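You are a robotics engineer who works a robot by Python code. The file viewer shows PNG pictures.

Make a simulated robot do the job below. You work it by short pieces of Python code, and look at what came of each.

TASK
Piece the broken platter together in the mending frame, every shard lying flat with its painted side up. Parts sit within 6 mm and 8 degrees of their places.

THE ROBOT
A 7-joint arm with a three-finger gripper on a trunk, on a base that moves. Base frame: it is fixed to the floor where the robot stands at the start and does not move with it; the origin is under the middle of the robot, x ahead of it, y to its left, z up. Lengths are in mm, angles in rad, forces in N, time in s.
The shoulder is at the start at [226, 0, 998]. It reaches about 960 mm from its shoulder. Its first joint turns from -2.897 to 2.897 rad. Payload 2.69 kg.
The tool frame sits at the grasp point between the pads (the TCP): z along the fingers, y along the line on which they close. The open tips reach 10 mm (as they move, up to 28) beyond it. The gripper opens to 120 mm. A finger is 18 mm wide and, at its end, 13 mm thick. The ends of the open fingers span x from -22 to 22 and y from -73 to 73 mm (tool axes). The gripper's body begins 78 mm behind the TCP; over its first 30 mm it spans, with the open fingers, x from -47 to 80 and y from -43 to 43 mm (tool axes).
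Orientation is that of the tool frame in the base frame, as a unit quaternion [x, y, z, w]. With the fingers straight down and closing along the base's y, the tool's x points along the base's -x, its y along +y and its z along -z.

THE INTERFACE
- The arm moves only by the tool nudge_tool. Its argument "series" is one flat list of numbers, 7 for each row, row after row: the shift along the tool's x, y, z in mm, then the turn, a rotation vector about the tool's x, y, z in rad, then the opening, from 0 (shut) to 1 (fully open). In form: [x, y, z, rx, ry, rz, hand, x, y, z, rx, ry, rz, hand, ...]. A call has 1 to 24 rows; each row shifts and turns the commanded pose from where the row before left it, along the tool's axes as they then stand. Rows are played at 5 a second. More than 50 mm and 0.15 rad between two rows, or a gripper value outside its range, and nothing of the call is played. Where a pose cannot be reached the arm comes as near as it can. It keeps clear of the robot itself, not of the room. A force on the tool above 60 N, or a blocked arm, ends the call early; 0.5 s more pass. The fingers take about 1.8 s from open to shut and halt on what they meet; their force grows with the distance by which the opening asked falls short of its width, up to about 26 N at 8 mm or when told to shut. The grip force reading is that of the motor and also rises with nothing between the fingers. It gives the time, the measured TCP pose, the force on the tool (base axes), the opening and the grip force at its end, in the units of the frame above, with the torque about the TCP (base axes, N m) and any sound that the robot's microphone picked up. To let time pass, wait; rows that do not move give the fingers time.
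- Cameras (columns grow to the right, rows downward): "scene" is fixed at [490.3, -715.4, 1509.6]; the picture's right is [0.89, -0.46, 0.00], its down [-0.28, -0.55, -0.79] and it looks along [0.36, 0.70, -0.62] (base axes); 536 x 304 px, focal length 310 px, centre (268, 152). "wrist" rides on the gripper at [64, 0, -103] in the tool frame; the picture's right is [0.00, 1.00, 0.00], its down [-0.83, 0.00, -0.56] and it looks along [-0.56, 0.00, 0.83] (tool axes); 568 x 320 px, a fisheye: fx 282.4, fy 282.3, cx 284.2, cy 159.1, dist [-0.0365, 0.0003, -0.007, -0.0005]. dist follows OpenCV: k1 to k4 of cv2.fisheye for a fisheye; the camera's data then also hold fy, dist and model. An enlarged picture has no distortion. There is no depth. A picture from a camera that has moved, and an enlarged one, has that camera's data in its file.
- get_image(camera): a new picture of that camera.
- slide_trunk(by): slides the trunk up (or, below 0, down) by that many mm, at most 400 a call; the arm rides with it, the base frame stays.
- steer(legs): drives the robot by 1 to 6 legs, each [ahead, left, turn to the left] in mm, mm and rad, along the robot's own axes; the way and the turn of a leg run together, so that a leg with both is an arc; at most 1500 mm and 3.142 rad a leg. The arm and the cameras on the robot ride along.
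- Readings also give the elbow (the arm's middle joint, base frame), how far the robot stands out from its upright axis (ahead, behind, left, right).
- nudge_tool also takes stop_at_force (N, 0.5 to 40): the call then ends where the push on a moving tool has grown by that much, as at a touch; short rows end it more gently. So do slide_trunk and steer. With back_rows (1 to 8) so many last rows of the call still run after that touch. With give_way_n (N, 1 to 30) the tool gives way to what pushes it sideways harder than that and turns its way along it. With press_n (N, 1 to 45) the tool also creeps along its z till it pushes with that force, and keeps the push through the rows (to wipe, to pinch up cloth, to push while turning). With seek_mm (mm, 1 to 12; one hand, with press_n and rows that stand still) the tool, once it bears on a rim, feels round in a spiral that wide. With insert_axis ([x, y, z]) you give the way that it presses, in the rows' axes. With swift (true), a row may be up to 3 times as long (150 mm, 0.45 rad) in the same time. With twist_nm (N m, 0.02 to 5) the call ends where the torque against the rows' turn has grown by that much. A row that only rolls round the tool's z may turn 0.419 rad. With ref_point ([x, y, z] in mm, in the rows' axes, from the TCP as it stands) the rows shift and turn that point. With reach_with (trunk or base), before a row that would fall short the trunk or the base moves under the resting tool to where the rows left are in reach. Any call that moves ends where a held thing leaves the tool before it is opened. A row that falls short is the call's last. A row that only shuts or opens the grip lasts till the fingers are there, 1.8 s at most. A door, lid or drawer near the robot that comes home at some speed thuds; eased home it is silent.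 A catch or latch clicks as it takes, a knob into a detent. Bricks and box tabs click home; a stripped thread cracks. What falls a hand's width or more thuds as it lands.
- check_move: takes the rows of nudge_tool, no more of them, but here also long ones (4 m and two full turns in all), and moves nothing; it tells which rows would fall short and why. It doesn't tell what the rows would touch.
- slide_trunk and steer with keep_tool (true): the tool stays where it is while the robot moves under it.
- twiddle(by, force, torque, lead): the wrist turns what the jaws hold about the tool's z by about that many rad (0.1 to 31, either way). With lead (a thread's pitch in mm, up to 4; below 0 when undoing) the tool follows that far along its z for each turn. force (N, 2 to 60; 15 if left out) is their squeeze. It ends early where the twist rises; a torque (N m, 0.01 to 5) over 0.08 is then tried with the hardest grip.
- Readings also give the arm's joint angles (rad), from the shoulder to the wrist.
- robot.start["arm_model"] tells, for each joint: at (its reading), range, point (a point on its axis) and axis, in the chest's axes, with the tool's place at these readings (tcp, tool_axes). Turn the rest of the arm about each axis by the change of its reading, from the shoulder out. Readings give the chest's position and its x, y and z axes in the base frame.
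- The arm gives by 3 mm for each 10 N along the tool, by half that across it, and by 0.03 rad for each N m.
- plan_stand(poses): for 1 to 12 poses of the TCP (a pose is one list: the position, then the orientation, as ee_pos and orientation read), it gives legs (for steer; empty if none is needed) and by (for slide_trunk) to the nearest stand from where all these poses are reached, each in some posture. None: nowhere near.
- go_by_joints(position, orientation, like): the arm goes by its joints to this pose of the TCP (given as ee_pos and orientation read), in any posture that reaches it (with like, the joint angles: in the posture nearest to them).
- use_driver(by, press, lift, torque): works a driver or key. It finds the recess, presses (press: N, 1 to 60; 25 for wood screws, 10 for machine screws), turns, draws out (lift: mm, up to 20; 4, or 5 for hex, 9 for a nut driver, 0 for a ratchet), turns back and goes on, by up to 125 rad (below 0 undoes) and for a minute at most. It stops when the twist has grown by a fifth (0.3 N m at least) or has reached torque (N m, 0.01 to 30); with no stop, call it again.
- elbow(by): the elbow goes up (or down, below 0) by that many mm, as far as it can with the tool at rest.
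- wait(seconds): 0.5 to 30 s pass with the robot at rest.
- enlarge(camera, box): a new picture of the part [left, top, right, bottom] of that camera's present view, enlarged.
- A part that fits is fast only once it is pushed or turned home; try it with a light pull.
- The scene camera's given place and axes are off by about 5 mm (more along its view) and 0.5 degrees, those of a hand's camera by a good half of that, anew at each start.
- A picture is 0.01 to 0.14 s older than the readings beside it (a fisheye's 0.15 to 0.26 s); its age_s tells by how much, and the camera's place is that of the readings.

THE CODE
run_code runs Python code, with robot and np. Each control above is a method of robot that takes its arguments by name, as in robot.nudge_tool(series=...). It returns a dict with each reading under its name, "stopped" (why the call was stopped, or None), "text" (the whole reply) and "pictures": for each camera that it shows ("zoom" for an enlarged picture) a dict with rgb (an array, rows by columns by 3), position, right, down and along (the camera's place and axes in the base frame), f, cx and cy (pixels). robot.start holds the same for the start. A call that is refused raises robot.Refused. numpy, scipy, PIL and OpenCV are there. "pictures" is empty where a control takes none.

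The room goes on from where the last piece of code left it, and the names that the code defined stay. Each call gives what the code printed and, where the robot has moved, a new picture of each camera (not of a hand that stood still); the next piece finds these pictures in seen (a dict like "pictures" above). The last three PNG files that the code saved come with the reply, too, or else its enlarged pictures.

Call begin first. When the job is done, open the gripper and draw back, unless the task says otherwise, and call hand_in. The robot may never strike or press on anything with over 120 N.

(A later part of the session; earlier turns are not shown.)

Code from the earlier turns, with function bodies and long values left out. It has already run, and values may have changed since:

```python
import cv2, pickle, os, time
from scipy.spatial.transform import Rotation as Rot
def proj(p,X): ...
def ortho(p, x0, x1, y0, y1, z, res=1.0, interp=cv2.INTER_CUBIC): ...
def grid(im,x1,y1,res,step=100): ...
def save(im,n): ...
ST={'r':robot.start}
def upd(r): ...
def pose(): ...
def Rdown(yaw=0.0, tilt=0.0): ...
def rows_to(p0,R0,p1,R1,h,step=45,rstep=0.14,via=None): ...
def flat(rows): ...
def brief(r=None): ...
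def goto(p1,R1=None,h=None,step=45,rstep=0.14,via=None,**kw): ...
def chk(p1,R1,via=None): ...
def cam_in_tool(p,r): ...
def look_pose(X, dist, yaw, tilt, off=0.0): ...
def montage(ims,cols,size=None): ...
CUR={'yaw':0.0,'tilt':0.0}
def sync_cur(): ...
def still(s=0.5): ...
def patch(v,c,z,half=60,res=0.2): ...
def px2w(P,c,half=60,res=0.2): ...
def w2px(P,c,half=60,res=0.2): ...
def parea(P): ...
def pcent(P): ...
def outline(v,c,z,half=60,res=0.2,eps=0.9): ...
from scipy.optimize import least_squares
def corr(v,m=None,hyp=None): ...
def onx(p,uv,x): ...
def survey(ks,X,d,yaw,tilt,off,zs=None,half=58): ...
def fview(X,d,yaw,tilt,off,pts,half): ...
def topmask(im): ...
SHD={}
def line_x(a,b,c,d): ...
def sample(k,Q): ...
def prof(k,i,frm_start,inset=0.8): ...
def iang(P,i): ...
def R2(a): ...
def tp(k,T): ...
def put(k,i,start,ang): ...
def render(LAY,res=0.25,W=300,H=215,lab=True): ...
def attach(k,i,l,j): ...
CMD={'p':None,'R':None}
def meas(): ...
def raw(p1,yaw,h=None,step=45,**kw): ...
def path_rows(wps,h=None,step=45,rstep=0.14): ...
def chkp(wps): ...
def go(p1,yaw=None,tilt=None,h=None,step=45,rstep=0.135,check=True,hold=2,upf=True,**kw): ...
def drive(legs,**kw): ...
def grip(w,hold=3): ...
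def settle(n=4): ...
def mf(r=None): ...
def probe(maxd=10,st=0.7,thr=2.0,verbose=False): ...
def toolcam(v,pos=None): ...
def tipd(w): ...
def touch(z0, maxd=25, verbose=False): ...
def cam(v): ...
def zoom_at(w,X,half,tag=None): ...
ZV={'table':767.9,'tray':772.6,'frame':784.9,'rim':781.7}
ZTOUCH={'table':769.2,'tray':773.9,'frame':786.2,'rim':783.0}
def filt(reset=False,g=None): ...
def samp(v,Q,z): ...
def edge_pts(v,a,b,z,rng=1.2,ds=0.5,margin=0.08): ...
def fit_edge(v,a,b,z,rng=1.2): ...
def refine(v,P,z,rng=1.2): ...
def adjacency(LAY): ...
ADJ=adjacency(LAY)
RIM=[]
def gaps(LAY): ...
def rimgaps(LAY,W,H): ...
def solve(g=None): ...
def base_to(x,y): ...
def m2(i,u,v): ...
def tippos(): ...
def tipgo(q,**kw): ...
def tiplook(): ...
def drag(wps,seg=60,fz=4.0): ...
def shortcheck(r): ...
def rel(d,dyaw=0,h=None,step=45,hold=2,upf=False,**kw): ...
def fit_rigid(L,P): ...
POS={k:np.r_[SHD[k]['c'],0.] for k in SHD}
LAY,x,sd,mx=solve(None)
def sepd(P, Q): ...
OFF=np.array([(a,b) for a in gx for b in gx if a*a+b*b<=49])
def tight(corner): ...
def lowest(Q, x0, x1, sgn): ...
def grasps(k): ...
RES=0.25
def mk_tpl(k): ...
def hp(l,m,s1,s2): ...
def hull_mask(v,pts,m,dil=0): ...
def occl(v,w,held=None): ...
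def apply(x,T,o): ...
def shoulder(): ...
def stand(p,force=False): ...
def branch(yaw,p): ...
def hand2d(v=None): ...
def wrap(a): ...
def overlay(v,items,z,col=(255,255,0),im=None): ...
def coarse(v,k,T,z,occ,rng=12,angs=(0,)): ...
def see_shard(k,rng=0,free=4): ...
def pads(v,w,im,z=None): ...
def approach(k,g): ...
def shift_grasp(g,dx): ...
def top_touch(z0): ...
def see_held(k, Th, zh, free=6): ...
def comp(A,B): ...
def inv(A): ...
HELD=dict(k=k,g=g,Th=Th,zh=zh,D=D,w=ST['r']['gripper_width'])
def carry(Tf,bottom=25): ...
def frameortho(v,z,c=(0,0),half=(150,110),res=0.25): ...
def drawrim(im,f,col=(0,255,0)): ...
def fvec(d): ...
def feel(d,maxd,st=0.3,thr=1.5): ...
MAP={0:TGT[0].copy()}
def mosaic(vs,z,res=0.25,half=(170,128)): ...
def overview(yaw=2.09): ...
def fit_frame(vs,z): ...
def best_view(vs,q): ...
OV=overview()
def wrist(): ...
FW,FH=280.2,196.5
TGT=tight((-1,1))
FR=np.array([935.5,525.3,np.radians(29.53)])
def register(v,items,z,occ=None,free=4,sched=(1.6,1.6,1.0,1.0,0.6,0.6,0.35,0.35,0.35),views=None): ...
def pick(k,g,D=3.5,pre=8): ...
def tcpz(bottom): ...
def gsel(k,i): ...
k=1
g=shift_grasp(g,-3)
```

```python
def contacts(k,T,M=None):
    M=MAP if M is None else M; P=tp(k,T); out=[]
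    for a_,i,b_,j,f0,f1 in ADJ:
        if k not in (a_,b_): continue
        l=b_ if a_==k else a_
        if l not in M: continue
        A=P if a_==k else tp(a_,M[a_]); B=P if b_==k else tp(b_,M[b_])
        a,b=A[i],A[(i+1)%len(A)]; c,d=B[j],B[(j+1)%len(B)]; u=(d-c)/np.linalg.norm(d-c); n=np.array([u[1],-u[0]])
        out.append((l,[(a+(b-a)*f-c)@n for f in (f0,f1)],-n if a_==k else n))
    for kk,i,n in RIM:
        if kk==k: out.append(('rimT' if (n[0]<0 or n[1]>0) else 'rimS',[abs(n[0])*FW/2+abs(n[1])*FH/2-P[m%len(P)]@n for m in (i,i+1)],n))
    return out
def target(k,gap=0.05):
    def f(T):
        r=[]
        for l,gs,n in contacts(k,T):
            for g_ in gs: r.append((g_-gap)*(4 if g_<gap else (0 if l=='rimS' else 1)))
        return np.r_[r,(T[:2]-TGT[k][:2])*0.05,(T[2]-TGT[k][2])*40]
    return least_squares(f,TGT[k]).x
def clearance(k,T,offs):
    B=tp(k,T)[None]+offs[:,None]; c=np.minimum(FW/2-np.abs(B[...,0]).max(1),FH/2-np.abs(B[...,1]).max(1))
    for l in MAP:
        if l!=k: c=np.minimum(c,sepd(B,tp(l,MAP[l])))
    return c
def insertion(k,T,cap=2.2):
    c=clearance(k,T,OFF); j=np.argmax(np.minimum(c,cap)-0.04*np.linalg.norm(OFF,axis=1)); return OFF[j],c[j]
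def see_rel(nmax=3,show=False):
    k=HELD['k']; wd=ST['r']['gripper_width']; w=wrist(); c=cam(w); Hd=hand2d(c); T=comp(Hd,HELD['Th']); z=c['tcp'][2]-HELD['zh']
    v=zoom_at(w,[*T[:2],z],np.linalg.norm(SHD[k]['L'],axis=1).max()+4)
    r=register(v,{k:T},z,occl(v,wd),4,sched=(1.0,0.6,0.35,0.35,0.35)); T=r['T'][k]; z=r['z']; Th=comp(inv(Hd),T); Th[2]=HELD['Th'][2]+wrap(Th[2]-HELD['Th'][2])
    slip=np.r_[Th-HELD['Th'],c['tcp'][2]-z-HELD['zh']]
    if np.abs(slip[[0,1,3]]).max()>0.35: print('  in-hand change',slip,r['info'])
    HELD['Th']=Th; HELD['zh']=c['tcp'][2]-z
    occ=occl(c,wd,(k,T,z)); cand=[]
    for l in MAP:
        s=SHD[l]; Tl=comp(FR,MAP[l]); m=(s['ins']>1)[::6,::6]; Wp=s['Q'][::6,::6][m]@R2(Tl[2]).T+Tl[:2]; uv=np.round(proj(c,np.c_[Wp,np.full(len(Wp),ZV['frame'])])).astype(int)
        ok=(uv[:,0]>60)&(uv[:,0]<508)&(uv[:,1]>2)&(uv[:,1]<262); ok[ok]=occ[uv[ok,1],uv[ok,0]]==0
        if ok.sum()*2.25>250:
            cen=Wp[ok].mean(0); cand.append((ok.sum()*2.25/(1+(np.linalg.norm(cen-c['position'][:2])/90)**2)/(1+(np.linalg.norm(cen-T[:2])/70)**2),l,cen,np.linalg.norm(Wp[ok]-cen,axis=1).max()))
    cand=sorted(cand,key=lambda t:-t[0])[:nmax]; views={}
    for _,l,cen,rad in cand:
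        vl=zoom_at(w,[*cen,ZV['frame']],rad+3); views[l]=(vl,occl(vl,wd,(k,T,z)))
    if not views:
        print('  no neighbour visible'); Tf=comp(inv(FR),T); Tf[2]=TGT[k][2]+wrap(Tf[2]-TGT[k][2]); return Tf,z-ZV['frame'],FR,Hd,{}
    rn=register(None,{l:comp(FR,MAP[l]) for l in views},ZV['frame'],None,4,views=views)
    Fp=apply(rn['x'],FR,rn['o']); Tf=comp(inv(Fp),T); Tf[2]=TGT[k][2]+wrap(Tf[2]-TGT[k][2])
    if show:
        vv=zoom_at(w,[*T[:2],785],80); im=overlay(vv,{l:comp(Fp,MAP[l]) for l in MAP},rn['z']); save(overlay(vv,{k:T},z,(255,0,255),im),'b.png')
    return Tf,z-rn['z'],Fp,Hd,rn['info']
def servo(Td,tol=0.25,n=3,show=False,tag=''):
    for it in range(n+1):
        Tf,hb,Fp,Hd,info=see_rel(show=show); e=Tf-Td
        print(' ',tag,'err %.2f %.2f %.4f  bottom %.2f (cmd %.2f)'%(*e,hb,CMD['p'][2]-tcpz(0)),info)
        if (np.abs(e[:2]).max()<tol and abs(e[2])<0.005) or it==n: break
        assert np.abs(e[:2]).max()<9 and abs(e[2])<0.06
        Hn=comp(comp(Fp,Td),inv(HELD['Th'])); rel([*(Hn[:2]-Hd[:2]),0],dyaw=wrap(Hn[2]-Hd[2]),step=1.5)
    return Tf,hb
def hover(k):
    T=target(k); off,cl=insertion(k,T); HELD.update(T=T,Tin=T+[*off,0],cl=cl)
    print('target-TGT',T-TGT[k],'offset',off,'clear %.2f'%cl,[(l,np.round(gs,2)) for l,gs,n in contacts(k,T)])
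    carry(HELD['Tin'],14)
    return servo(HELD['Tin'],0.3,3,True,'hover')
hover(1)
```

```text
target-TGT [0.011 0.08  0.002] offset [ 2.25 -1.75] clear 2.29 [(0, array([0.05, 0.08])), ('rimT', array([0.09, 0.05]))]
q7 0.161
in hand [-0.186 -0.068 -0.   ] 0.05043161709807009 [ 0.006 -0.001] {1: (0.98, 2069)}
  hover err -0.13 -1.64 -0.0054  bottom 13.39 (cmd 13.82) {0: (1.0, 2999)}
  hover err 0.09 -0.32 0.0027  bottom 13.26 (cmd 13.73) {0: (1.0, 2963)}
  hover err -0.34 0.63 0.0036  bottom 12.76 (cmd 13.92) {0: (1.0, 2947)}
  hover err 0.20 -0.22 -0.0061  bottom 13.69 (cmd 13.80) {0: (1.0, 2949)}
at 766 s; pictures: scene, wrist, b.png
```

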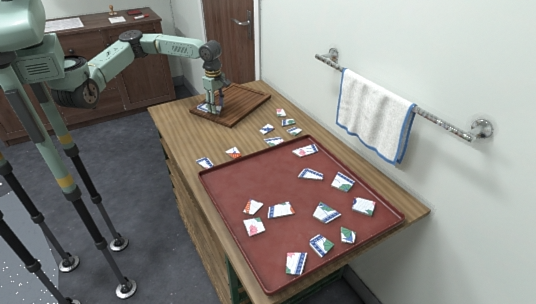

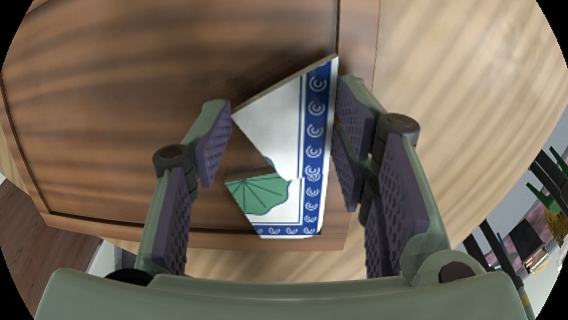

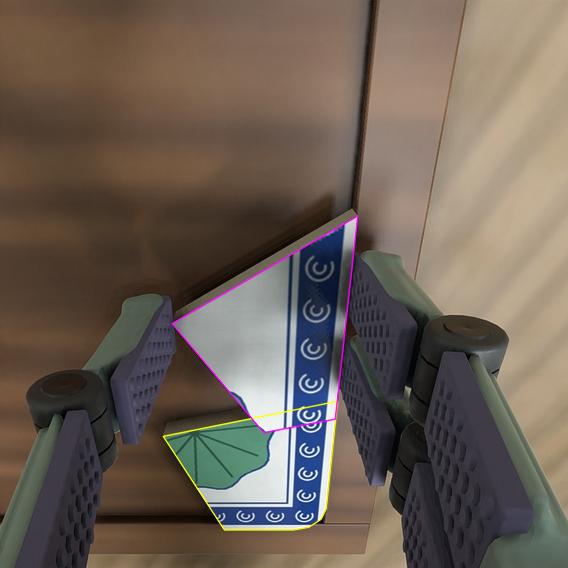

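```python
def footprints(Tf,wd):
    Hf=comp(Tf,inv(HELD['Th'])); out=[]
    for x0,x1,y0,y1 in ((-9,9,-wd/2-17,-wd/2),(-22,22,wd/2,wd/2+17)):
        out.append(np.array([(x0,y0),(x1,y0),(x1,y1),(x0,y1)])@R2(Hf[2]).T+Hf[:2])
    return out
def low_level():
    lv=0.0
    for Tf in (HELD['T'],HELD['Tin']):
        for F in footprints(Tf,HELD['w']):
            if np.abs(F[:,0]).max()>FW/2-1 or np.abs(F[:,1]).max()>FH/2-1: lv=max(lv,HELD['D']-3)
            for l in MAP:
                if sepd(F[None],tp(l,MAP[l]))[0]<1: lv=max(lv,HELD['D'])
    return lv
def lower():
    lv=low_level(); f0=mf(rel([0,0,0],hold=8)); HELD['f0']=f0
    rel([0,0,tcpz(11)-CMD['p'][2]],step=1.5); servo(HELD['Tin'],max(0.3,min(0.7,HELD['cl']*0.3)),3,False,'low')
    log=[]
    while True:
        b=CMD['p'][2]-tcpz(0); st=1.0 if b>lv+2.2 else 0.5
        f=mf(rel([0,0,-st],hold=5))-f0; b-=st; log.append((round(float(b),1),round(float(f[2]),1)))
        if f[2]>1.7 or b<lv-2.5: break
    print('  lowering, expect contact at %.1f:'%lv,log[-4:],f)
    if b>lv+1.0:
        rel([0,0,tcpz(12)-CMD['p'][2]],step=1.5); raise RuntimeError('blocked early')
    rel([0,0,max(0,f[2])*0.3+1.0],hold=4); HELD['lv']=lv
def home(push=0.3,n=5,fmax=3.5,good=0.15):
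    k=HELD['k']; T=HELD['T']; f0=HELD['f0']
    N=np.array([n_ for l,gs,n_ in contacts(k,T) if l!='rimS']); 
    for it in range(n+1):
        Tf,hb,Fp,Hd,info=see_rel(); C=contacts(k,Tf); f=mf()-f0; ff=R2(-FR[2])@f[:2]; e=Tf-T
        print('  home err %.2f %.2f %.4f bottom %.1f F %.1f %.1f %.1f'%(*e,hb,*ff,f[2]),[(l,[round(float(x),2) for x in gs]) for l,gs,_ in C])
        assert np.abs(e[:2]).max()<9
        # remaining way along each contact normal; none where the force already says contact
        rem=np.array([(-e[:2]@n_) for n_ in N]); fn=np.array([-ff@n_ for n_ in N])
        want=np.where(fn>1.3,0,np.where(rem>1.2,rem-0.2,np.where(rem>good,rem+push*0.5,0)))
        want=np.where(fn>fmax,-(fn-2)/6.7,want)
        if it==n or (not want.any() and abs(e[2])<0.008): break
        d=np.linalg.lstsq(np.vstack([N,0.1*np.eye(2)]),np.r_[want,0.1*(-e[:2]) if np.abs(e[:2]).max()>1.2 else np.zeros(2)],rcond=None)[0]
        Hn=comp(comp(Fp,Tf+[*d,-e[2]*0.7 if abs(e[2])>0.004 else 0]),inv(HELD['Th'])); rel([*(Hn[:2]-Hd[:2]),0],dyaw=wrap(Hn[2]-Hd[2]),step=0.8,hold=4)
    HELD['Tf']=Tf; return Tf
lower(); home(); see_rel(show=True)
```

```text
low err 0.32 -0.32 -0.0055  bottom 10.17 (cmd 10.93) {0: (1.0, 3038)}
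  low err -0.24 0.52 0.0031  bottom 10.91 (cmd 10.99) {0: (1.0, 2997)}
  lowering, expect contact at 0.5: [(0.5, 0.2), (-0.0, 0.2), (-0.5, 0.1), (-1.0, 2.8)] [ 0.77 -0.02  2.77]
  home err 2.48 -1.68 0.0030 bottom 0.7 F -0.1 0.3 -0.3 [(0, [2.32, 2.28]), ('rimT', [2.48, 2.64])]
  home err 0.07 0.25 0.0029 bottom 0.1 F 0.0 -0.7 0.1 [(0, [-0.14, -0.17]), ('rimT', [0.07, 0.23])]
at 795 s; pictures: scene, wrist, b.png
```

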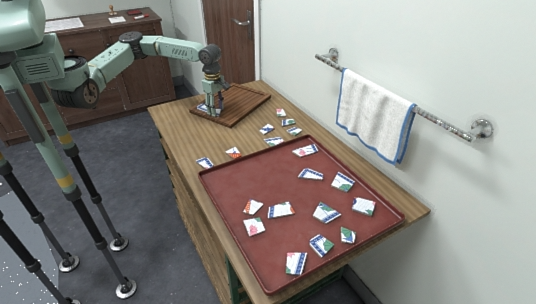

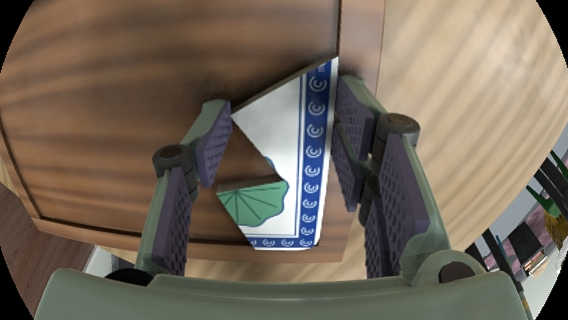

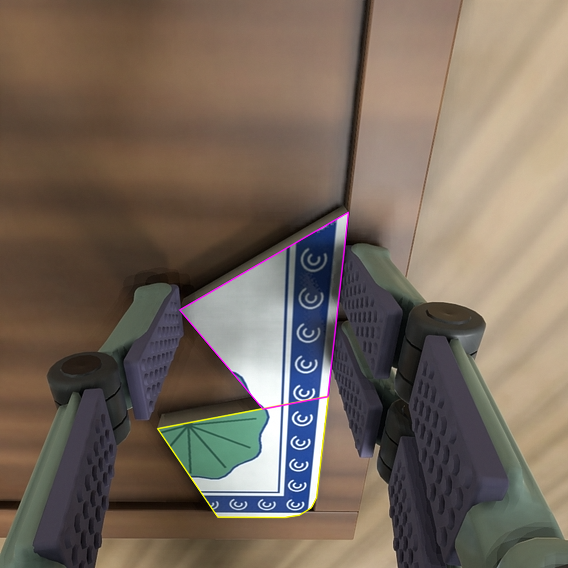

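```python
WHO=np.array([323.71,240.04])
def release():
    k=HELD['k']; grip(HELD['w']+5,5); rel([0,0,8],step=2); rel([0,0,45],upf=True)
    MAP[k]=HELD['Tf'].copy(); SHD[k]['on']='frame'; HELD['k']=None
def update_map(pic=True,verbose=False):
    global FR,OV
    OV=overview(); Fn,WH,md,fr=fit_frame(OV,ZV['rim'])
    sc=WHO.sum()/WH.sum(); h=OV[0,1]['position'][2]-ZV['rim']; dz=h*(1-sc)
    Fn,WH,md,fr=fit_frame(OV,ZV['rim']+dz); assert fr>0.8,(md,fr)
    print('frame',Fn[:2],'%.2f'%np.degrees(Fn[2]),'dz %.1f fit %.2f'%(dz,md))
    for l in MAP:
        r=register(best_view(OV,MAP[l]),{l:comp(Fn,MAP[l])},ZV['frame']+dz,None,3); T=comp(inv(Fn),r['T'][l]); T[2]=TGT[l][2]+wrap(T[2]-TGT[l][2])
        d=T-MAP[l]; ok=r['info'][l][0]>0.75
        if verbose or l==list(MAP)[-1] or np.abs(d[:2]).max()>0.35 or not ok: print('  ',l,'moved',d,'vs TGT',T-TGT[l],r['info'][l])
        if ok: MAP[l]=T
    FR=Fn; l=list(MAP)[-1]; print('   gaps',[(m,[round(float(x),2) for x in gs]) for m,gs,_ in contacts(l,MAP[l])])
    if pic:
        im,f=mosaic(OV,ZV['frame']+dz,0.3,(160,118)); save(im,'c.png')
    pickle.dump({'MAP':MAP,'FR':FR,'POS':POS},open('map.pkl','wb'))
release(); update_map()
```

```text
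frame [935.786 526.043] 29.63 dz 0.5 fit 0.07
   1 moved [-0.084 -0.043 -0.   ] vs TGT [-0.005  0.282  0.004] (1.0, 2034)
   gaps [(0, [-0.12, -0.15]), ('rimT', [0.0, 0.13])]
at 801 s; pictures: scene, wrist, c.png
```

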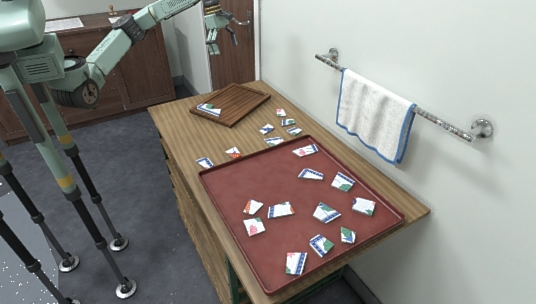

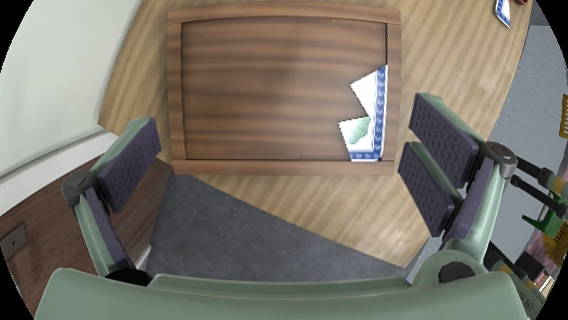

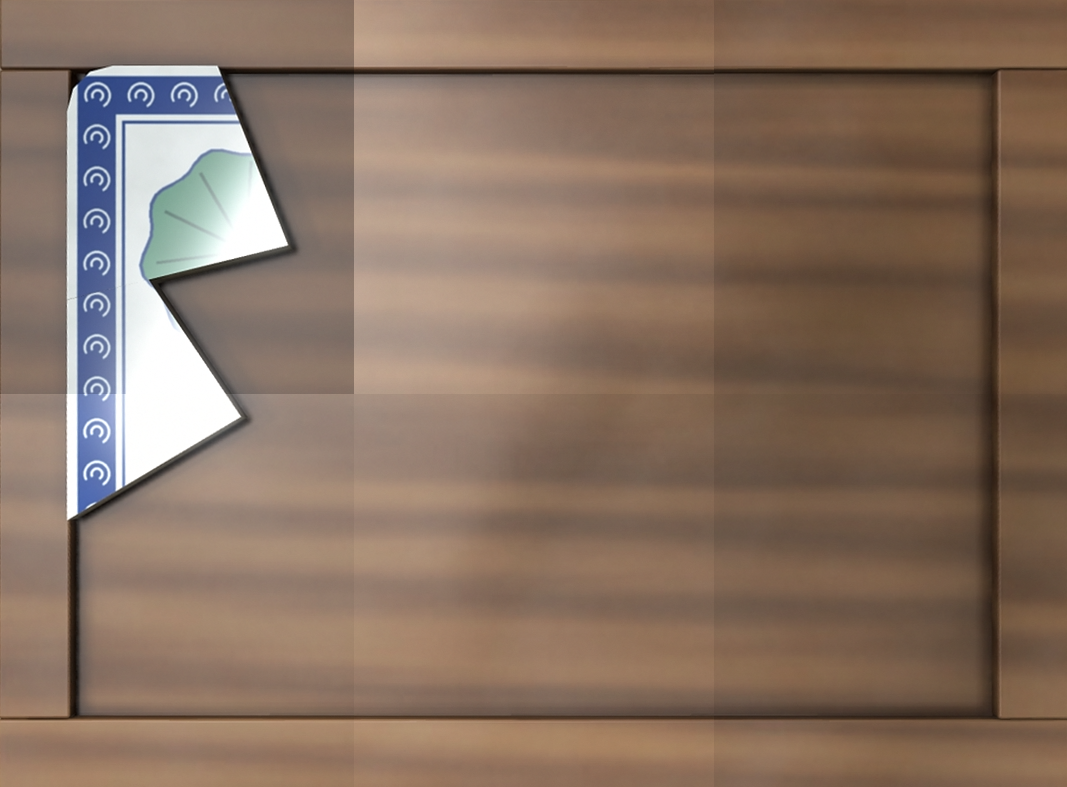

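```python
def target(k,gap=-0.05):
    def f(T):
        r=[]
        for l,gs,n in contacts(k,T):
            for g_ in gs: r.append((g_-gap)*(3 if g_<gap else (0 if l=='rimS' else 1)))
        return np.r_[r,(T[:2]-TGT[k][:2])*0.05,(T[2]-TGT[k][2])*50]
    return least_squares(f,TGT[k]).x
def gview(k,g,pre=8):
    w=wrist(); c=cam(w); T=POS[k]; z=ZV[SHD[k]['on']]; v=zoom_at(w,[*T[:2],z],70); im=overlay(v,{k:T},z)
    Hd=comp(T,np.r_[g['o'],g['psi']]); wd=g['w']+pre
    for x0,x1,sg in ((-9,9,-1),(4,22,1),(-22,-4,1)):
        F=np.array([(x0,sg*wd/2),(x1,sg*wd/2),(x1,sg*(wd/2+13)),(x0,sg*(wd/2+13))])@R2(Hd[2]).T+Hd[:2]
        cv2.polylines(im,[np.round(proj(v,np.c_[F,np.full(4,z-3)])).astype(np.int32)],True,(0,255,255),1)
    save(im,'a.png')
def approach(k,g):
    zt=ZTOUCH[SHD[k]['on']]; T=POS[k]; p=T[:2]+R2(T[2])@g['o']
    stand(p); yaw,q7=branch(T[2]+g['psi'],p); print('yaw',round(yaw,2),'q7 guess',round(q7,2))
    if CMD['p'][2]<860: go([*CMD['p'][:2],870])
    go([*p,875],yaw,0,h=min(120,g['w']+34)/120); go([*p,zt+28+40]); settle(2)
    v,r=see_shard(k,12); POS[k]=r['T'][k]; T=POS[k]; p=T[:2]+R2(T[2])@g['o']; yaw=yaw+wrap(T[2]+g['psi']-yaw)
    print('seen',T,round(r['z'],1),r['info']); gview(k,g)
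    go([*p,zt+28+22],yaw,0,step=20); settle(2)
    v,r=see_shard(k); POS[k]=r['T'][k]; print('seen',POS[k],round(r['z'],1),r['info'],'q7',ST['r']['joint angles'][6])
k=7; g=gsel(7,0); approach(k,g)
```

```text
yaw 0.94 q7 guess 0.98
seen [ 941.913 -328.906   -0.013] 772.8 {7: (0.99, 1415)}
seen [ 942.528 -329.455   -0.012] 772.6 {7: (0.99, 1415)} q7 1.063
at 817 s; pictures: scene, wrist, a.png
```

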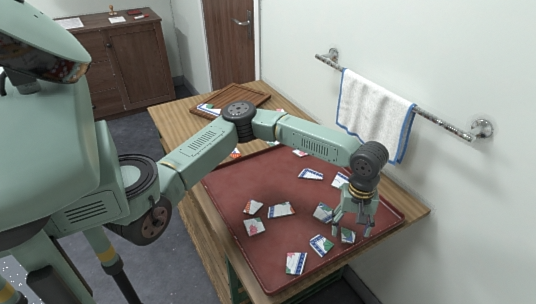

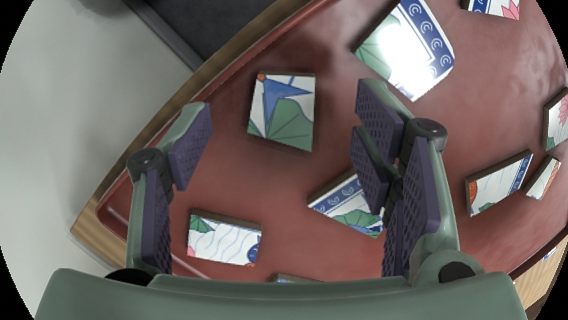

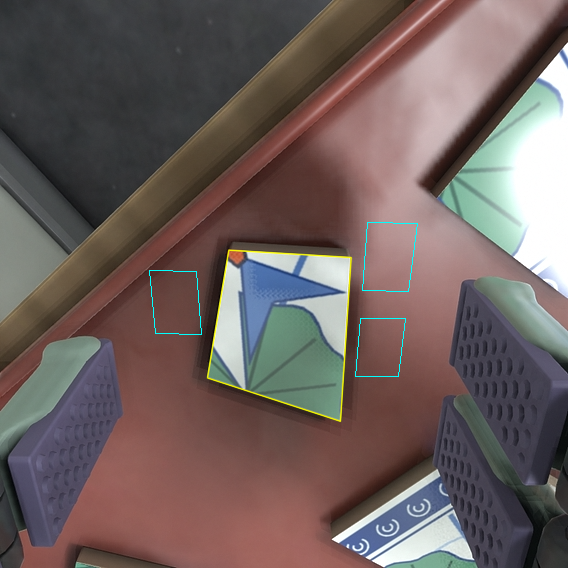

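```python
def pick(k,g,D=3.8,pre=8):
    T=POS[k]; p=T[:2]+R2(T[2])@g['o']; zt0=ZTOUCH[SHD[k]['on']]
    rel([*(p-CMD['p'][:2]),0],dyaw=wrap(T[2]+g['psi']-hand2d()[2])); grip(max(10,min(40,g['w']-18)),5)
    zt=top_touch(zt0+2.4)
    grip(g['w']+pre,5)
    Th0=np.r_[-R2(-g['psi'])@g['o'],-g['psi']]
    v,r,Th,zh=see_held(k,Th0,CMD['p'][2]-zt+1.7,4); vo=zh-(CMD['p'][2]-zt); print('top %.2f vis-touch %.2f'%(zt,vo),'err',Th-Th0)
    assert np.abs((Th-Th0)[:2]).max()<2.5 and 0.3<vo<3.2
    voff=0.5*vo+0.5*1.6; zt=CMD['p'][2]-(zh-voff)
    if np.abs((Th-Th0)[:2]).max()>0.6: rel([*(R2(CUR['yaw'])@(Th-Th0)[:2]),0])
    f0=mf(rel([0,0,0],hold=4))
    rel([0,0,zt-D+tipd(g['w'])-CMD['p'][2]],step=1.5,hold=4); df=mf()-f0
    if np.linalg.norm(df)>2: rel([0,0,8]); raise RuntimeError('finger landed on something %s'%df)
    grip(g['w']-4.2,7); wd=ST['r']['gripper_width']; print('width %.1f (planned %.1f) force %.1f'%(wd,g['w'],ST['r']['grasp_force']))
    v,r,Th1,zh1=see_held(k,Th0,tipd(g['w'])-D+voff)
    rel([0,0,6],step=2,hold=3); still(2)
    v,r,Th,zh=see_held(k,Th1,zh1); print('held',Th-Th0,'slip',Th-Th1,round(zh-zh1,2),'zh %.2f'%zh,'tilt',r['x'][4:],r['info'])
    save(overlay(v,r['T'],r['z']),'a.png')
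    HELD.update(k=k,g=g,Th=Th,zh=zh,w=wd,voff=voff,D=tipd(wd)-(zh-voff)); print('depth %.2f'%HELD['D'])
    assert abs(zh-zh1)<0.7 and np.abs(r['x'][4:]).max()<0.03 and np.abs(Th-Th1).max()<0.4
pick(k,g,pre=6)
```

```text
top 775.37 vis-touch 2.50 err [ 0.032  0.688 -0.   ]
width 37.7 (planned 37.5) force 10.0
held [ 0.047 -0.415 -0.005] slip [-0.078  0.021  0.   ] 0.01 zh 26.34 tilt [-0.006 -0.001] {7: (0.96, 1399)}
depth 3.40
at 840 s; pictures: scene, wrist, a.png
```

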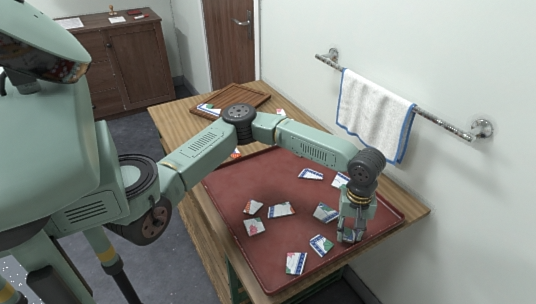

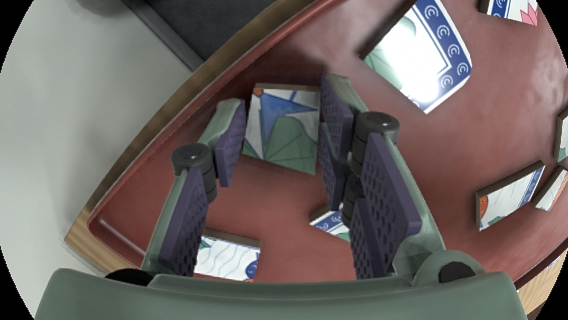

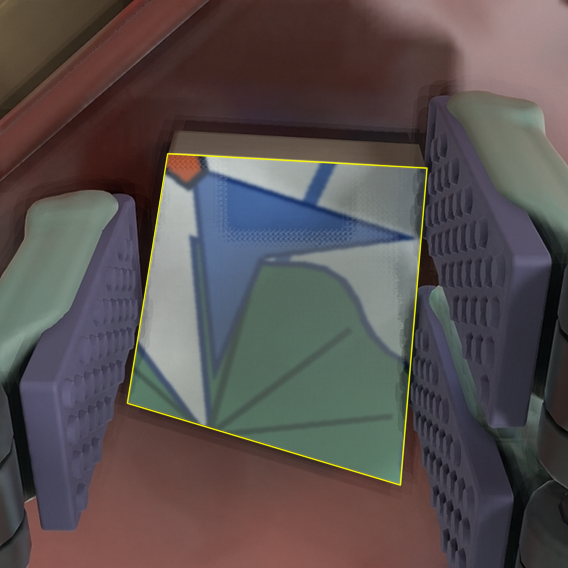

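```python
def tipd(w): return float(np.interp(w,[0,10,20,35,48,60,75,90,120],[25.6,26.5,27.2,27.8,28,27.4,25.0,21.2,10]))
def servo(Td,tol=0.25,n=3,show=False,tag=''):
    for it in range(n+1):
        Tf,hb,Fp,Hd,info=see_rel(show=show and it==0); e=Tf-Td
        print(' ',tag,'err %.2f %.2f %.4f  bottom %.2f (cmd %.2f)'%(*e,hb,CMD['p'][2]-tcpz(0)),info)
        if (np.abs(e[:2]).max()<tol and abs(e[2])<0.007) or it==n: break
        assert np.abs(e[:2]).max()<9 and abs(e[2])<0.06
        gn=np.r_[np.where(np.abs(e[:2])>1.2,0.9,0.7),0.8 if abs(e[2])>0.01 else (0.5 if abs(e[2])>0.004 else 0)]
        Hn=comp(comp(Fp,Tf-e*gn),inv(HELD['Th'])); rel([*(Hn[:2]-Hd[:2]),0],dyaw=wrap(Hn[2]-Hd[2]),step=1.5)
    return Tf,hb
def hover(k):
    T=target(k); off,cl=insertion(k,T); HELD.update(T=T,Tin=T+[*off,0],cl=cl)
    print('target-TGT',T-TGT[k],'offset',off,'clear %.2f'%cl,[(l,np.round(gs,2)) for l,gs,n in contacts(k,T)])
    carry(HELD['Tin'],15)
    return servo(HELD['Tin'],0.7,3,False,'hover')
hover(7); lower(); home(); see_rel(show=True)
```

```text
target-TGT [-0.119  0.166  0.001] offset [ 3.75 -1.5 ] clear 2.21 [(0, array([ 0.12, -0.07])), (1, array([-0.07,  0.17]))]
q7 -0.407
in hand [-0.149  0.201  0.001] -0.14628346723327468 [ 0.003 -0.014] {7: (0.99, 1398)}
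  in-hand change [ 0.277 -0.02  -0.001  0.523] {7: (0.99, 1401)}
  hover err -0.19 -0.06 -0.0018  bottom 13.70 (cmd 14.06) {0: (1.0, 2590)}
  low err -0.14 -0.03 -0.0022  bottom 10.45 (cmd 11.09) {0: (1.0, 2683)}
  lowering, expect contact at 3.4: [(4.6, 0.3), (4.1, 0.1), (3.6, 0.1), (3.1, 2.5)] [0.34 0.39 2.55]
  home err 3.77 -1.54 -0.0020 bottom 4.3 F -0.1 -0.1 -0.1 [(0, [2.47, 2.37]), (1, [2.17, 2.51])]
  home err -0.13 0.09 -0.0021 bottom 4.7 F 0.3 0.2 0.3 [(0, [-0.06, -0.16]), (1, [-0.18, 0.17])]
at 879 s; pictures: scene, wrist, b.png
```

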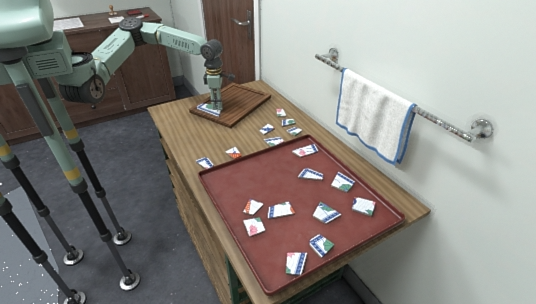

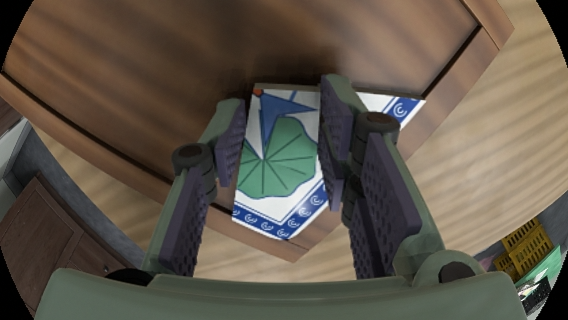

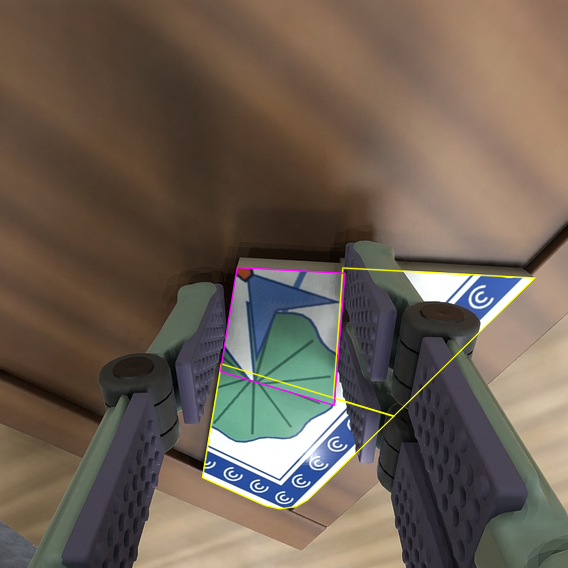

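```python
release(); update_map()
k=13; g=gsel(13,0); approach(k,g)
```

```text
frame [935.559 525.333] 29.59 dz 0.1 fit 0.06
   7 moved [ 0.192 -0.038 -0.005] vs TGT [-0.057  0.222 -0.006] (0.34, 1415)
   gaps [(0, [0.05, -0.03]), (1, [0.02, 0.33])]
yaw 4.83 q7 guess -2.62
seen [684.8   167.333   0.   ] 766.9 {13: (1.0, 2130)}
seen [685.309 166.54    0.   ] 767.1 {13: (1.0, 2130)} q7 -2.644
at 901 s; pictures: scene, wrist, c.png, a.png
```

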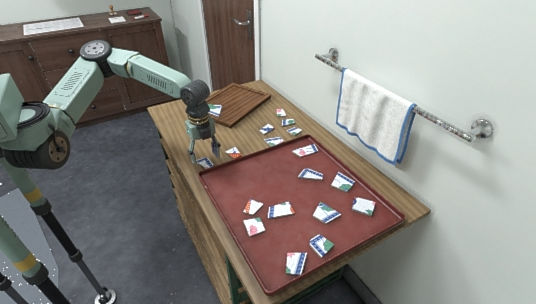

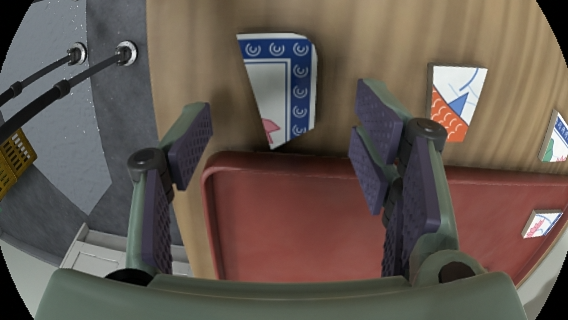

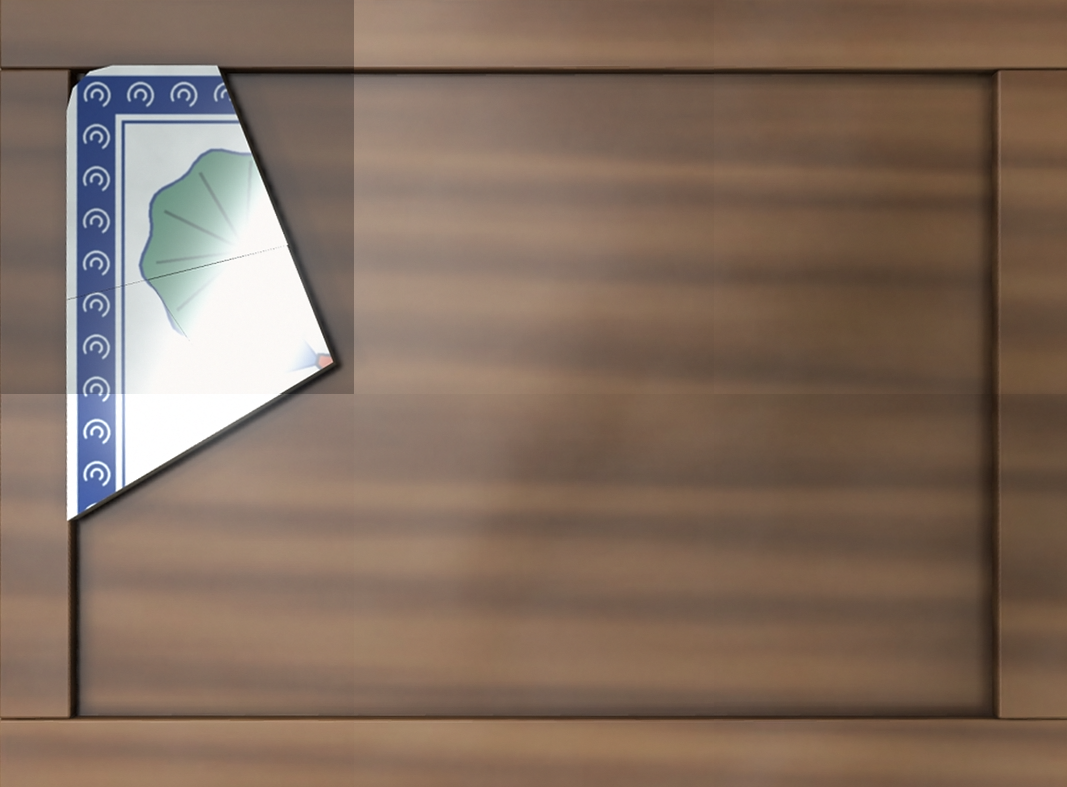

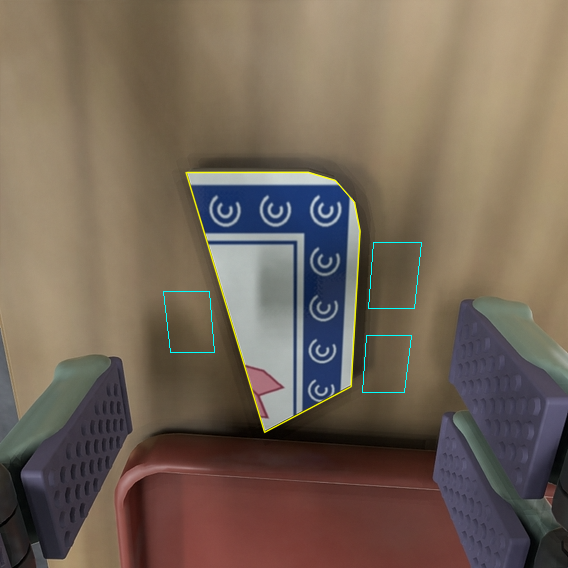

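```python
def pick(k,g,D=3.8,pre=8,escape=None):
    T=POS[k]; p=T[:2]+R2(T[2])@g['o']; zt0=ZTOUCH[SHD[k]['on']]
    rel([*(p-CMD['p'][:2]),0],dyaw=wrap(T[2]+g['psi']-hand2d()[2])); grip(max(10,min(40,g['w']-18)),5)
    zt=top_touch(zt0+2.6)
    grip(g['w']+pre,5)
    Th0=np.r_[-R2(-g['psi'])@g['o'],-g['psi']]
    v,r,Th,zh=see_held(k,Th0,CMD['p'][2]-zt+1.7,4); vo=zh-(CMD['p'][2]-zt); print('top %.2f vis-touch %.2f'%(zt,vo),'err',Th-Th0)
    assert np.abs((Th-Th0)[:2]).max()<2.5 and 0.3<vo<3.2
    voff=0.5*vo+0.5*1.6; zt=CMD['p'][2]-(zh-voff)
    if np.abs((Th-Th0)[:2]).max()>0.6: rel([*(R2(CUR['yaw'])@(Th-Th0)[:2]),0])
    f0=mf(rel([0,0,0],hold=4))
    rel([0,0,zt-D+tipd(g['w'])-CMD['p'][2]],step=1.5,hold=4); df=mf()-f0
    if np.linalg.norm(df)>2: rel([0,0,8]); raise RuntimeError('finger landed on something %s'%df)
    grip(g['w']-4.2,7); wd=ST['r']['gripper_width']; print('width %.1f (planned %.1f) force %.1f'%(wd,g['w'],ST['r']['grasp_force']))
    v,r,Th1,zh1=see_held(k,Th0,tipd(g['w'])-D+voff)
    rel([0,0,2],step=2)
    if escape is not None: rel([*escape,0],step=3)
    rel([0,0,4],step=2,hold=3); still(2)
    v,r,Th,zh=see_held(k,Th1,zh1); print('held',Th-Th0,'slip',Th-Th1,round(zh-zh1,2),'zh %.2f'%zh,'tilt',r['x'][4:],r['info'])
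    save(overlay(v,r['T'],r['z']),'a.png')
    HELD.update(k=k,g=g,Th=Th,zh=zh,w=wd,voff=voff,D=tipd(wd)-(zh-voff)); print('depth %.2f'%HELD['D'])
    assert abs(zh-zh1)<0.7 and np.abs(r['x'][4:]).max()<0.03 and np.abs(Th-Th1).max()<0.5
def overview(shift=(0,0),yaw=2.09):
    p,R=look_pose([*comp(FR,np.r_[shift,0.])[:2],783],375,yaw,0.3,0.24)
    if CMD['p'][2]<860: go([*CMD['p'][:2],870])
    go(p,yaw,0.3,h=1); w=wrist(); vs={}
    for sx in (-1,0,1):
        for sy in (-1,1):
            vs[sx,sy]=zoom_at(w,[*comp(FR,np.array([sx*103,sy*55,0]))[:2],783],78)
    return vs
def update_map(pic=True,verbose=False):
    global FR,OV
    todo=list(MAP); last=todo[-1]
    for shift in ((-25,-45),(50,10)):
        OV=overview(shift); Fn,WH,md,fr=fit_frame(OV,ZV['rim'])
        sc=WHO.sum()/WH.sum(); h=OV[0,1]['position'][2]-ZV['rim']; dz=h*(1-sc)
        Fn,WH,md,fr=fit_frame(OV,ZV['rim']+dz); assert fr>0.6,(md,fr)
        print('frame',Fn[:2],'%.2f'%np.degrees(Fn[2]),'dz %.1f fit %.2f %.2f'%(dz,md,fr)); FR=Fn
        for l in list(todo):
            vv=best_view(OV,MAP[l]); r=register(vv,{l:comp(Fn,MAP[l])},ZV['frame']+dz,occl(vv,120),3,sched=(1.6,1.0,0.6,0.35,0.35,0.35)); T=comp(inv(Fn),r['T'][l]); T[2]=TGT[l][2]+wrap(T[2]-TGT[l][2])
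            d=T-MAP[l]; ok=r['info'][l][0]>0.85
            if ok and (verbose or l==last or np.abs(d[:2]).max()>0.35): print('  ',l,'moved',d,'vs TGT',T-TGT[l],r['info'][l])
            if ok: MAP[l]=T; todo.remove(l)
        if pic and shift[0]<0: im,f=mosaic(OV,ZV['frame']+dz,0.36,(160,118)); save(im,'c.png')
        if not todo: break
    print('   unseen',todo,'gaps',[(m,[round(float(x),2) for x in gs]) for m,gs,_ in contacts(last,MAP[last])])
    pickle.dump({'MAP':MAP,'FR':FR,'POS':POS},open('map.pkl','wb'))
pick(k,g,escape=(0,16)); hover(k); lower(); home(); see_rel(show=True)
```

```text
top 768.90 vis-touch 2.37 err [-1.068  0.215  0.002]
width 36.9 (planned 37.0) force 9.7
held [-0.191 -0.275 -0.007] slip [ 0.031  0.059 -0.   ] 0.02 zh 25.68 tilt [0.003 0.002] {13: (0.99, 2109)}
depth 4.14
target-TGT [-0.06   0.258  0.001] offset [4.5 0. ] clear 2.24 [(1, array([-0.06,  0.07])), ('rimT', array([-0.05, -0.03])), ('rimS', array([2.32, 2.34]))]
q7 0.148
in hand [-3.83  -0.29  -0.002] 0.973783093829752 [-0.012  0.01 ] {13: (0.99, 2114)}
  in-hand change [-0.146  0.003 -0.001 -0.482] {13: (0.99, 2112)}
  hover err 1.38 -4.57 -0.0000  bottom 16.20 (cmd 15.10) {1: (0.98, 1873), 0: (1.0, 3157), 7: (0.98, 587)}
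  hover err -0.39 0.35 -0.0004  bottom 15.00 (cmd 15.14) {1: (0.98, 1734), 0: (1.0, 3103), 7: (0.97, 488)}
  low err -0.24 0.03 0.0001  bottom 11.35 (cmd 10.96) {1: (0.98, 1821), 0: (1.0, 3099), 7: (0.99, 486)}
  lowering, expect contact at 4.1: [(4.5, -0.1), (4.0, -0.0), (3.5, -0.2), (3.0, 2.4)] [ 0.55 -0.22  2.41]
  home err 4.46 -0.12 -0.0003 bottom 4.9 F 0.2 -0.1 -0.4 [(1, [2.3, 2.45]), ('rimT', [4.41, 4.42]), ('rimS', [2.2, 2.21])]
  home err -0.01 -0.49 -0.0008 bottom 4.7 F 1.9 -1.2 1.0 [(1, [0.35, 0.51]), ('rimT', [-0.04, -0.06]), ('rimS', [1.83, 1.82])]
at 972 s; pictures: scene, wrist, a.png, b.png
```

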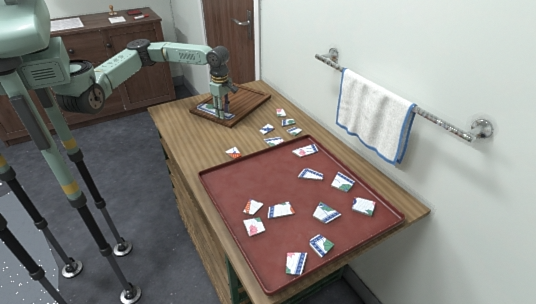

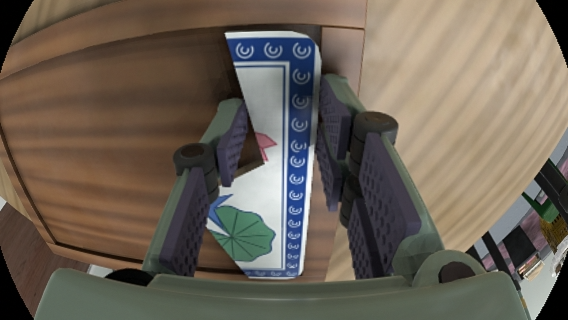

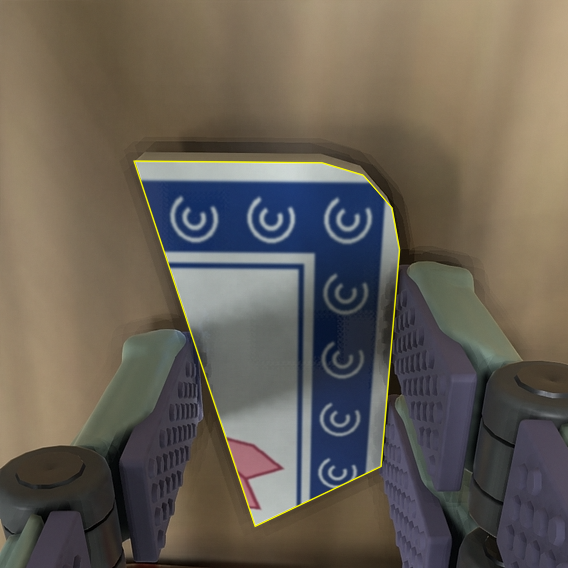

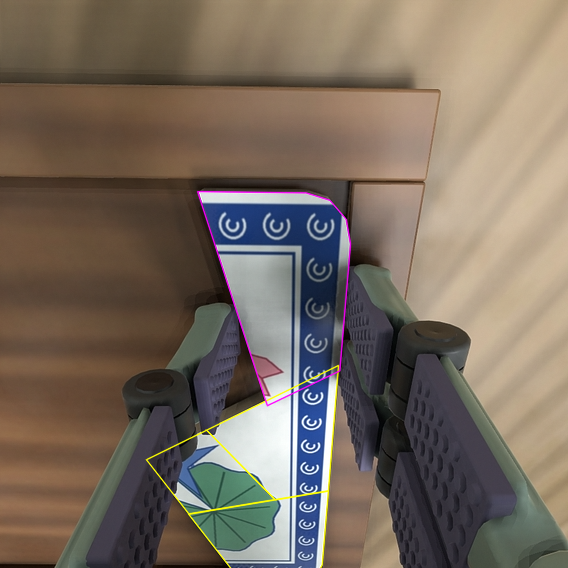

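```python
def carry(Tf,bottom=25):
    Hd=comp(comp(FR,Tf),inv(HELD['Th']))
    go([*CMD['p'][:2],850],step=12)
    d=Hd[:2]-shoulder()
    if not (400<np.linalg.norm(d)<655 and abs(np.arctan2(d[1],d[0]))<0.45):
        s=shoulder(); go([s[0]+480,s[1],850],float(np.clip(CUR['yaw'],0,4.4)),0,step=22,rstep=0.08)
        bx,by,bh=ST['r']['robot x, y, heading']; d=R2(-bh)@np.array([float(np.clip(Hd[0]-726,20,225))-bx,float(np.clip(Hd[1],-200,500))-by])
        drive([[float(d[0]),float(d[1]),float(-bh) if abs(bh)>0.015 else 0.0]],stop_at_force=15)
    yaw,q7=branch(Hd[2],Hd[:2])
    go([*Hd[:2],850],yaw,0,step=22,rstep=0.08); go([*Hd[:2],tcpz(bottom)],step=10); settle(4)
    w=wrist(); c=cam(w); T=comp(hand2d(c),HELD['Th']); z=c['tcp'][2]-HELD['zh']; k=HELD['k']
    v,r,Th,zh=see_held(k,HELD['Th'],HELD['zh']); print('q7',ST['r']['joint angles'][6],'in hand',Th-HELD['Th'],round(zh-HELD['zh'],2),r['x'][4:],r['info'],ST['r']['gripper_width'],ST['r']['grasp_force'])
    assert r['info'][k][0]>0.75 and np.abs(r['x'][4:]).max()<0.035
    HELD['Th'],HELD['zh']=Th,zh
def home(push=0.3,n=5,fmax=4.0,good=0.15):
    k=HELD['k']; T=HELD['T']; f0=HELD['f0']
    N=np.array([n_ for l,gs,n_ in contacts(k,T) if l!='rimS'])
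    for it in range(n+1):
        Tf,hb,Fp,Hd,info=see_rel(); C=contacts(k,Tf); f=mf()-f0; ff=R2(-FR[2])@f[:2]; e=Tf-T
        print('  home err %.2f %.2f %.4f bottom %.1f F %.1f %.1f %.1f'%(*e,hb,*ff,f[2]),[(l,[round(float(x),2) for x in gs]) for l,gs,_ in C])
        assert np.abs(e[:2]).max()<9
        rem=np.array([(-e[:2]@n_) for n_ in N]); fn=np.array([-ff@n_ for n_ in N])
        want=np.where(rem>1.2,rem-0.2,np.where(rem>good,rem+push*0.5,0))
        want=np.where((fn>2.8)|((fn>1.3)&(rem<0.3)),0,want)
        want=np.where(fn>fmax,-(fn-2)/6.7,want)
        if it==n or (not want.any() and abs(e[2])<0.008): break
        d=np.linalg.lstsq(np.vstack([N,0.1*np.eye(2)]),np.r_[want,0.1*(-e[:2]) if np.abs(e[:2]).max()>1.2 else np.zeros(2)],rcond=None)[0]
        Hn=comp(comp(Fp,Tf+[*d,-e[2]*0.7 if abs(e[2])>0.004 else 0]),inv(HELD['Th'])); rel([*(Hn[:2]-Hd[:2]),0],dyaw=wrap(Hn[2]-Hd[2]),step=0.8,hold=4)
    HELD['Tf']=Tf; return Tf
home(n=2); release(); update_map()
k=12; g=gsel(12,2); approach(k,g)
```

```text
home err -0.01 -0.48 -0.0008 bottom 4.6 F 2.4 -1.1 0.4 [(1, [0.34, 0.5]), ('rimT', [-0.04, -0.06]), ('rimS', [1.84, 1.84])]
  home err 0.01 -0.49 -0.0006 bottom 4.6 F 2.2 -1.0 0.1 [(1, [0.37, 0.52]), ('rimT', [-0.02, -0.03]), ('rimS', [1.82, 1.83])]
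  home err 0.02 -0.43 -0.0006 bottom 4.6 F 2.5 -2.7 0.3 [(1, [0.32, 0.47]), ('rimT', [-0.02, -0.02]), ('rimS', [1.88, 1.89])]
frame [936.23  525.968] 29.61 dz 0.1 fit 0.07 0.94
   13 moved [ 0.097  0.675 -0.   ] vs TGT [0.057 0.499 0.   ] (0.95, 2130)
frame [935.606 526.083] 29.66 dz 0.5 fit 0.04 0.81
   unseen [] gaps [(1, [0.11, 0.18]), ('rimT', [0.09, 0.07]), ('rimS', [2.56, 2.56])]
yaw 3.11 q7 guess -0.91
seen [1051.735   55.877   -0.01 ] 772.8 {12: (1.0, 3421)}
seen [1051.358   56.408   -0.01 ] 773.1 {12: (1.0, 3421)} q7 -0.654
at 997 s; pictures: scene, wrist, c.png, a.png
```

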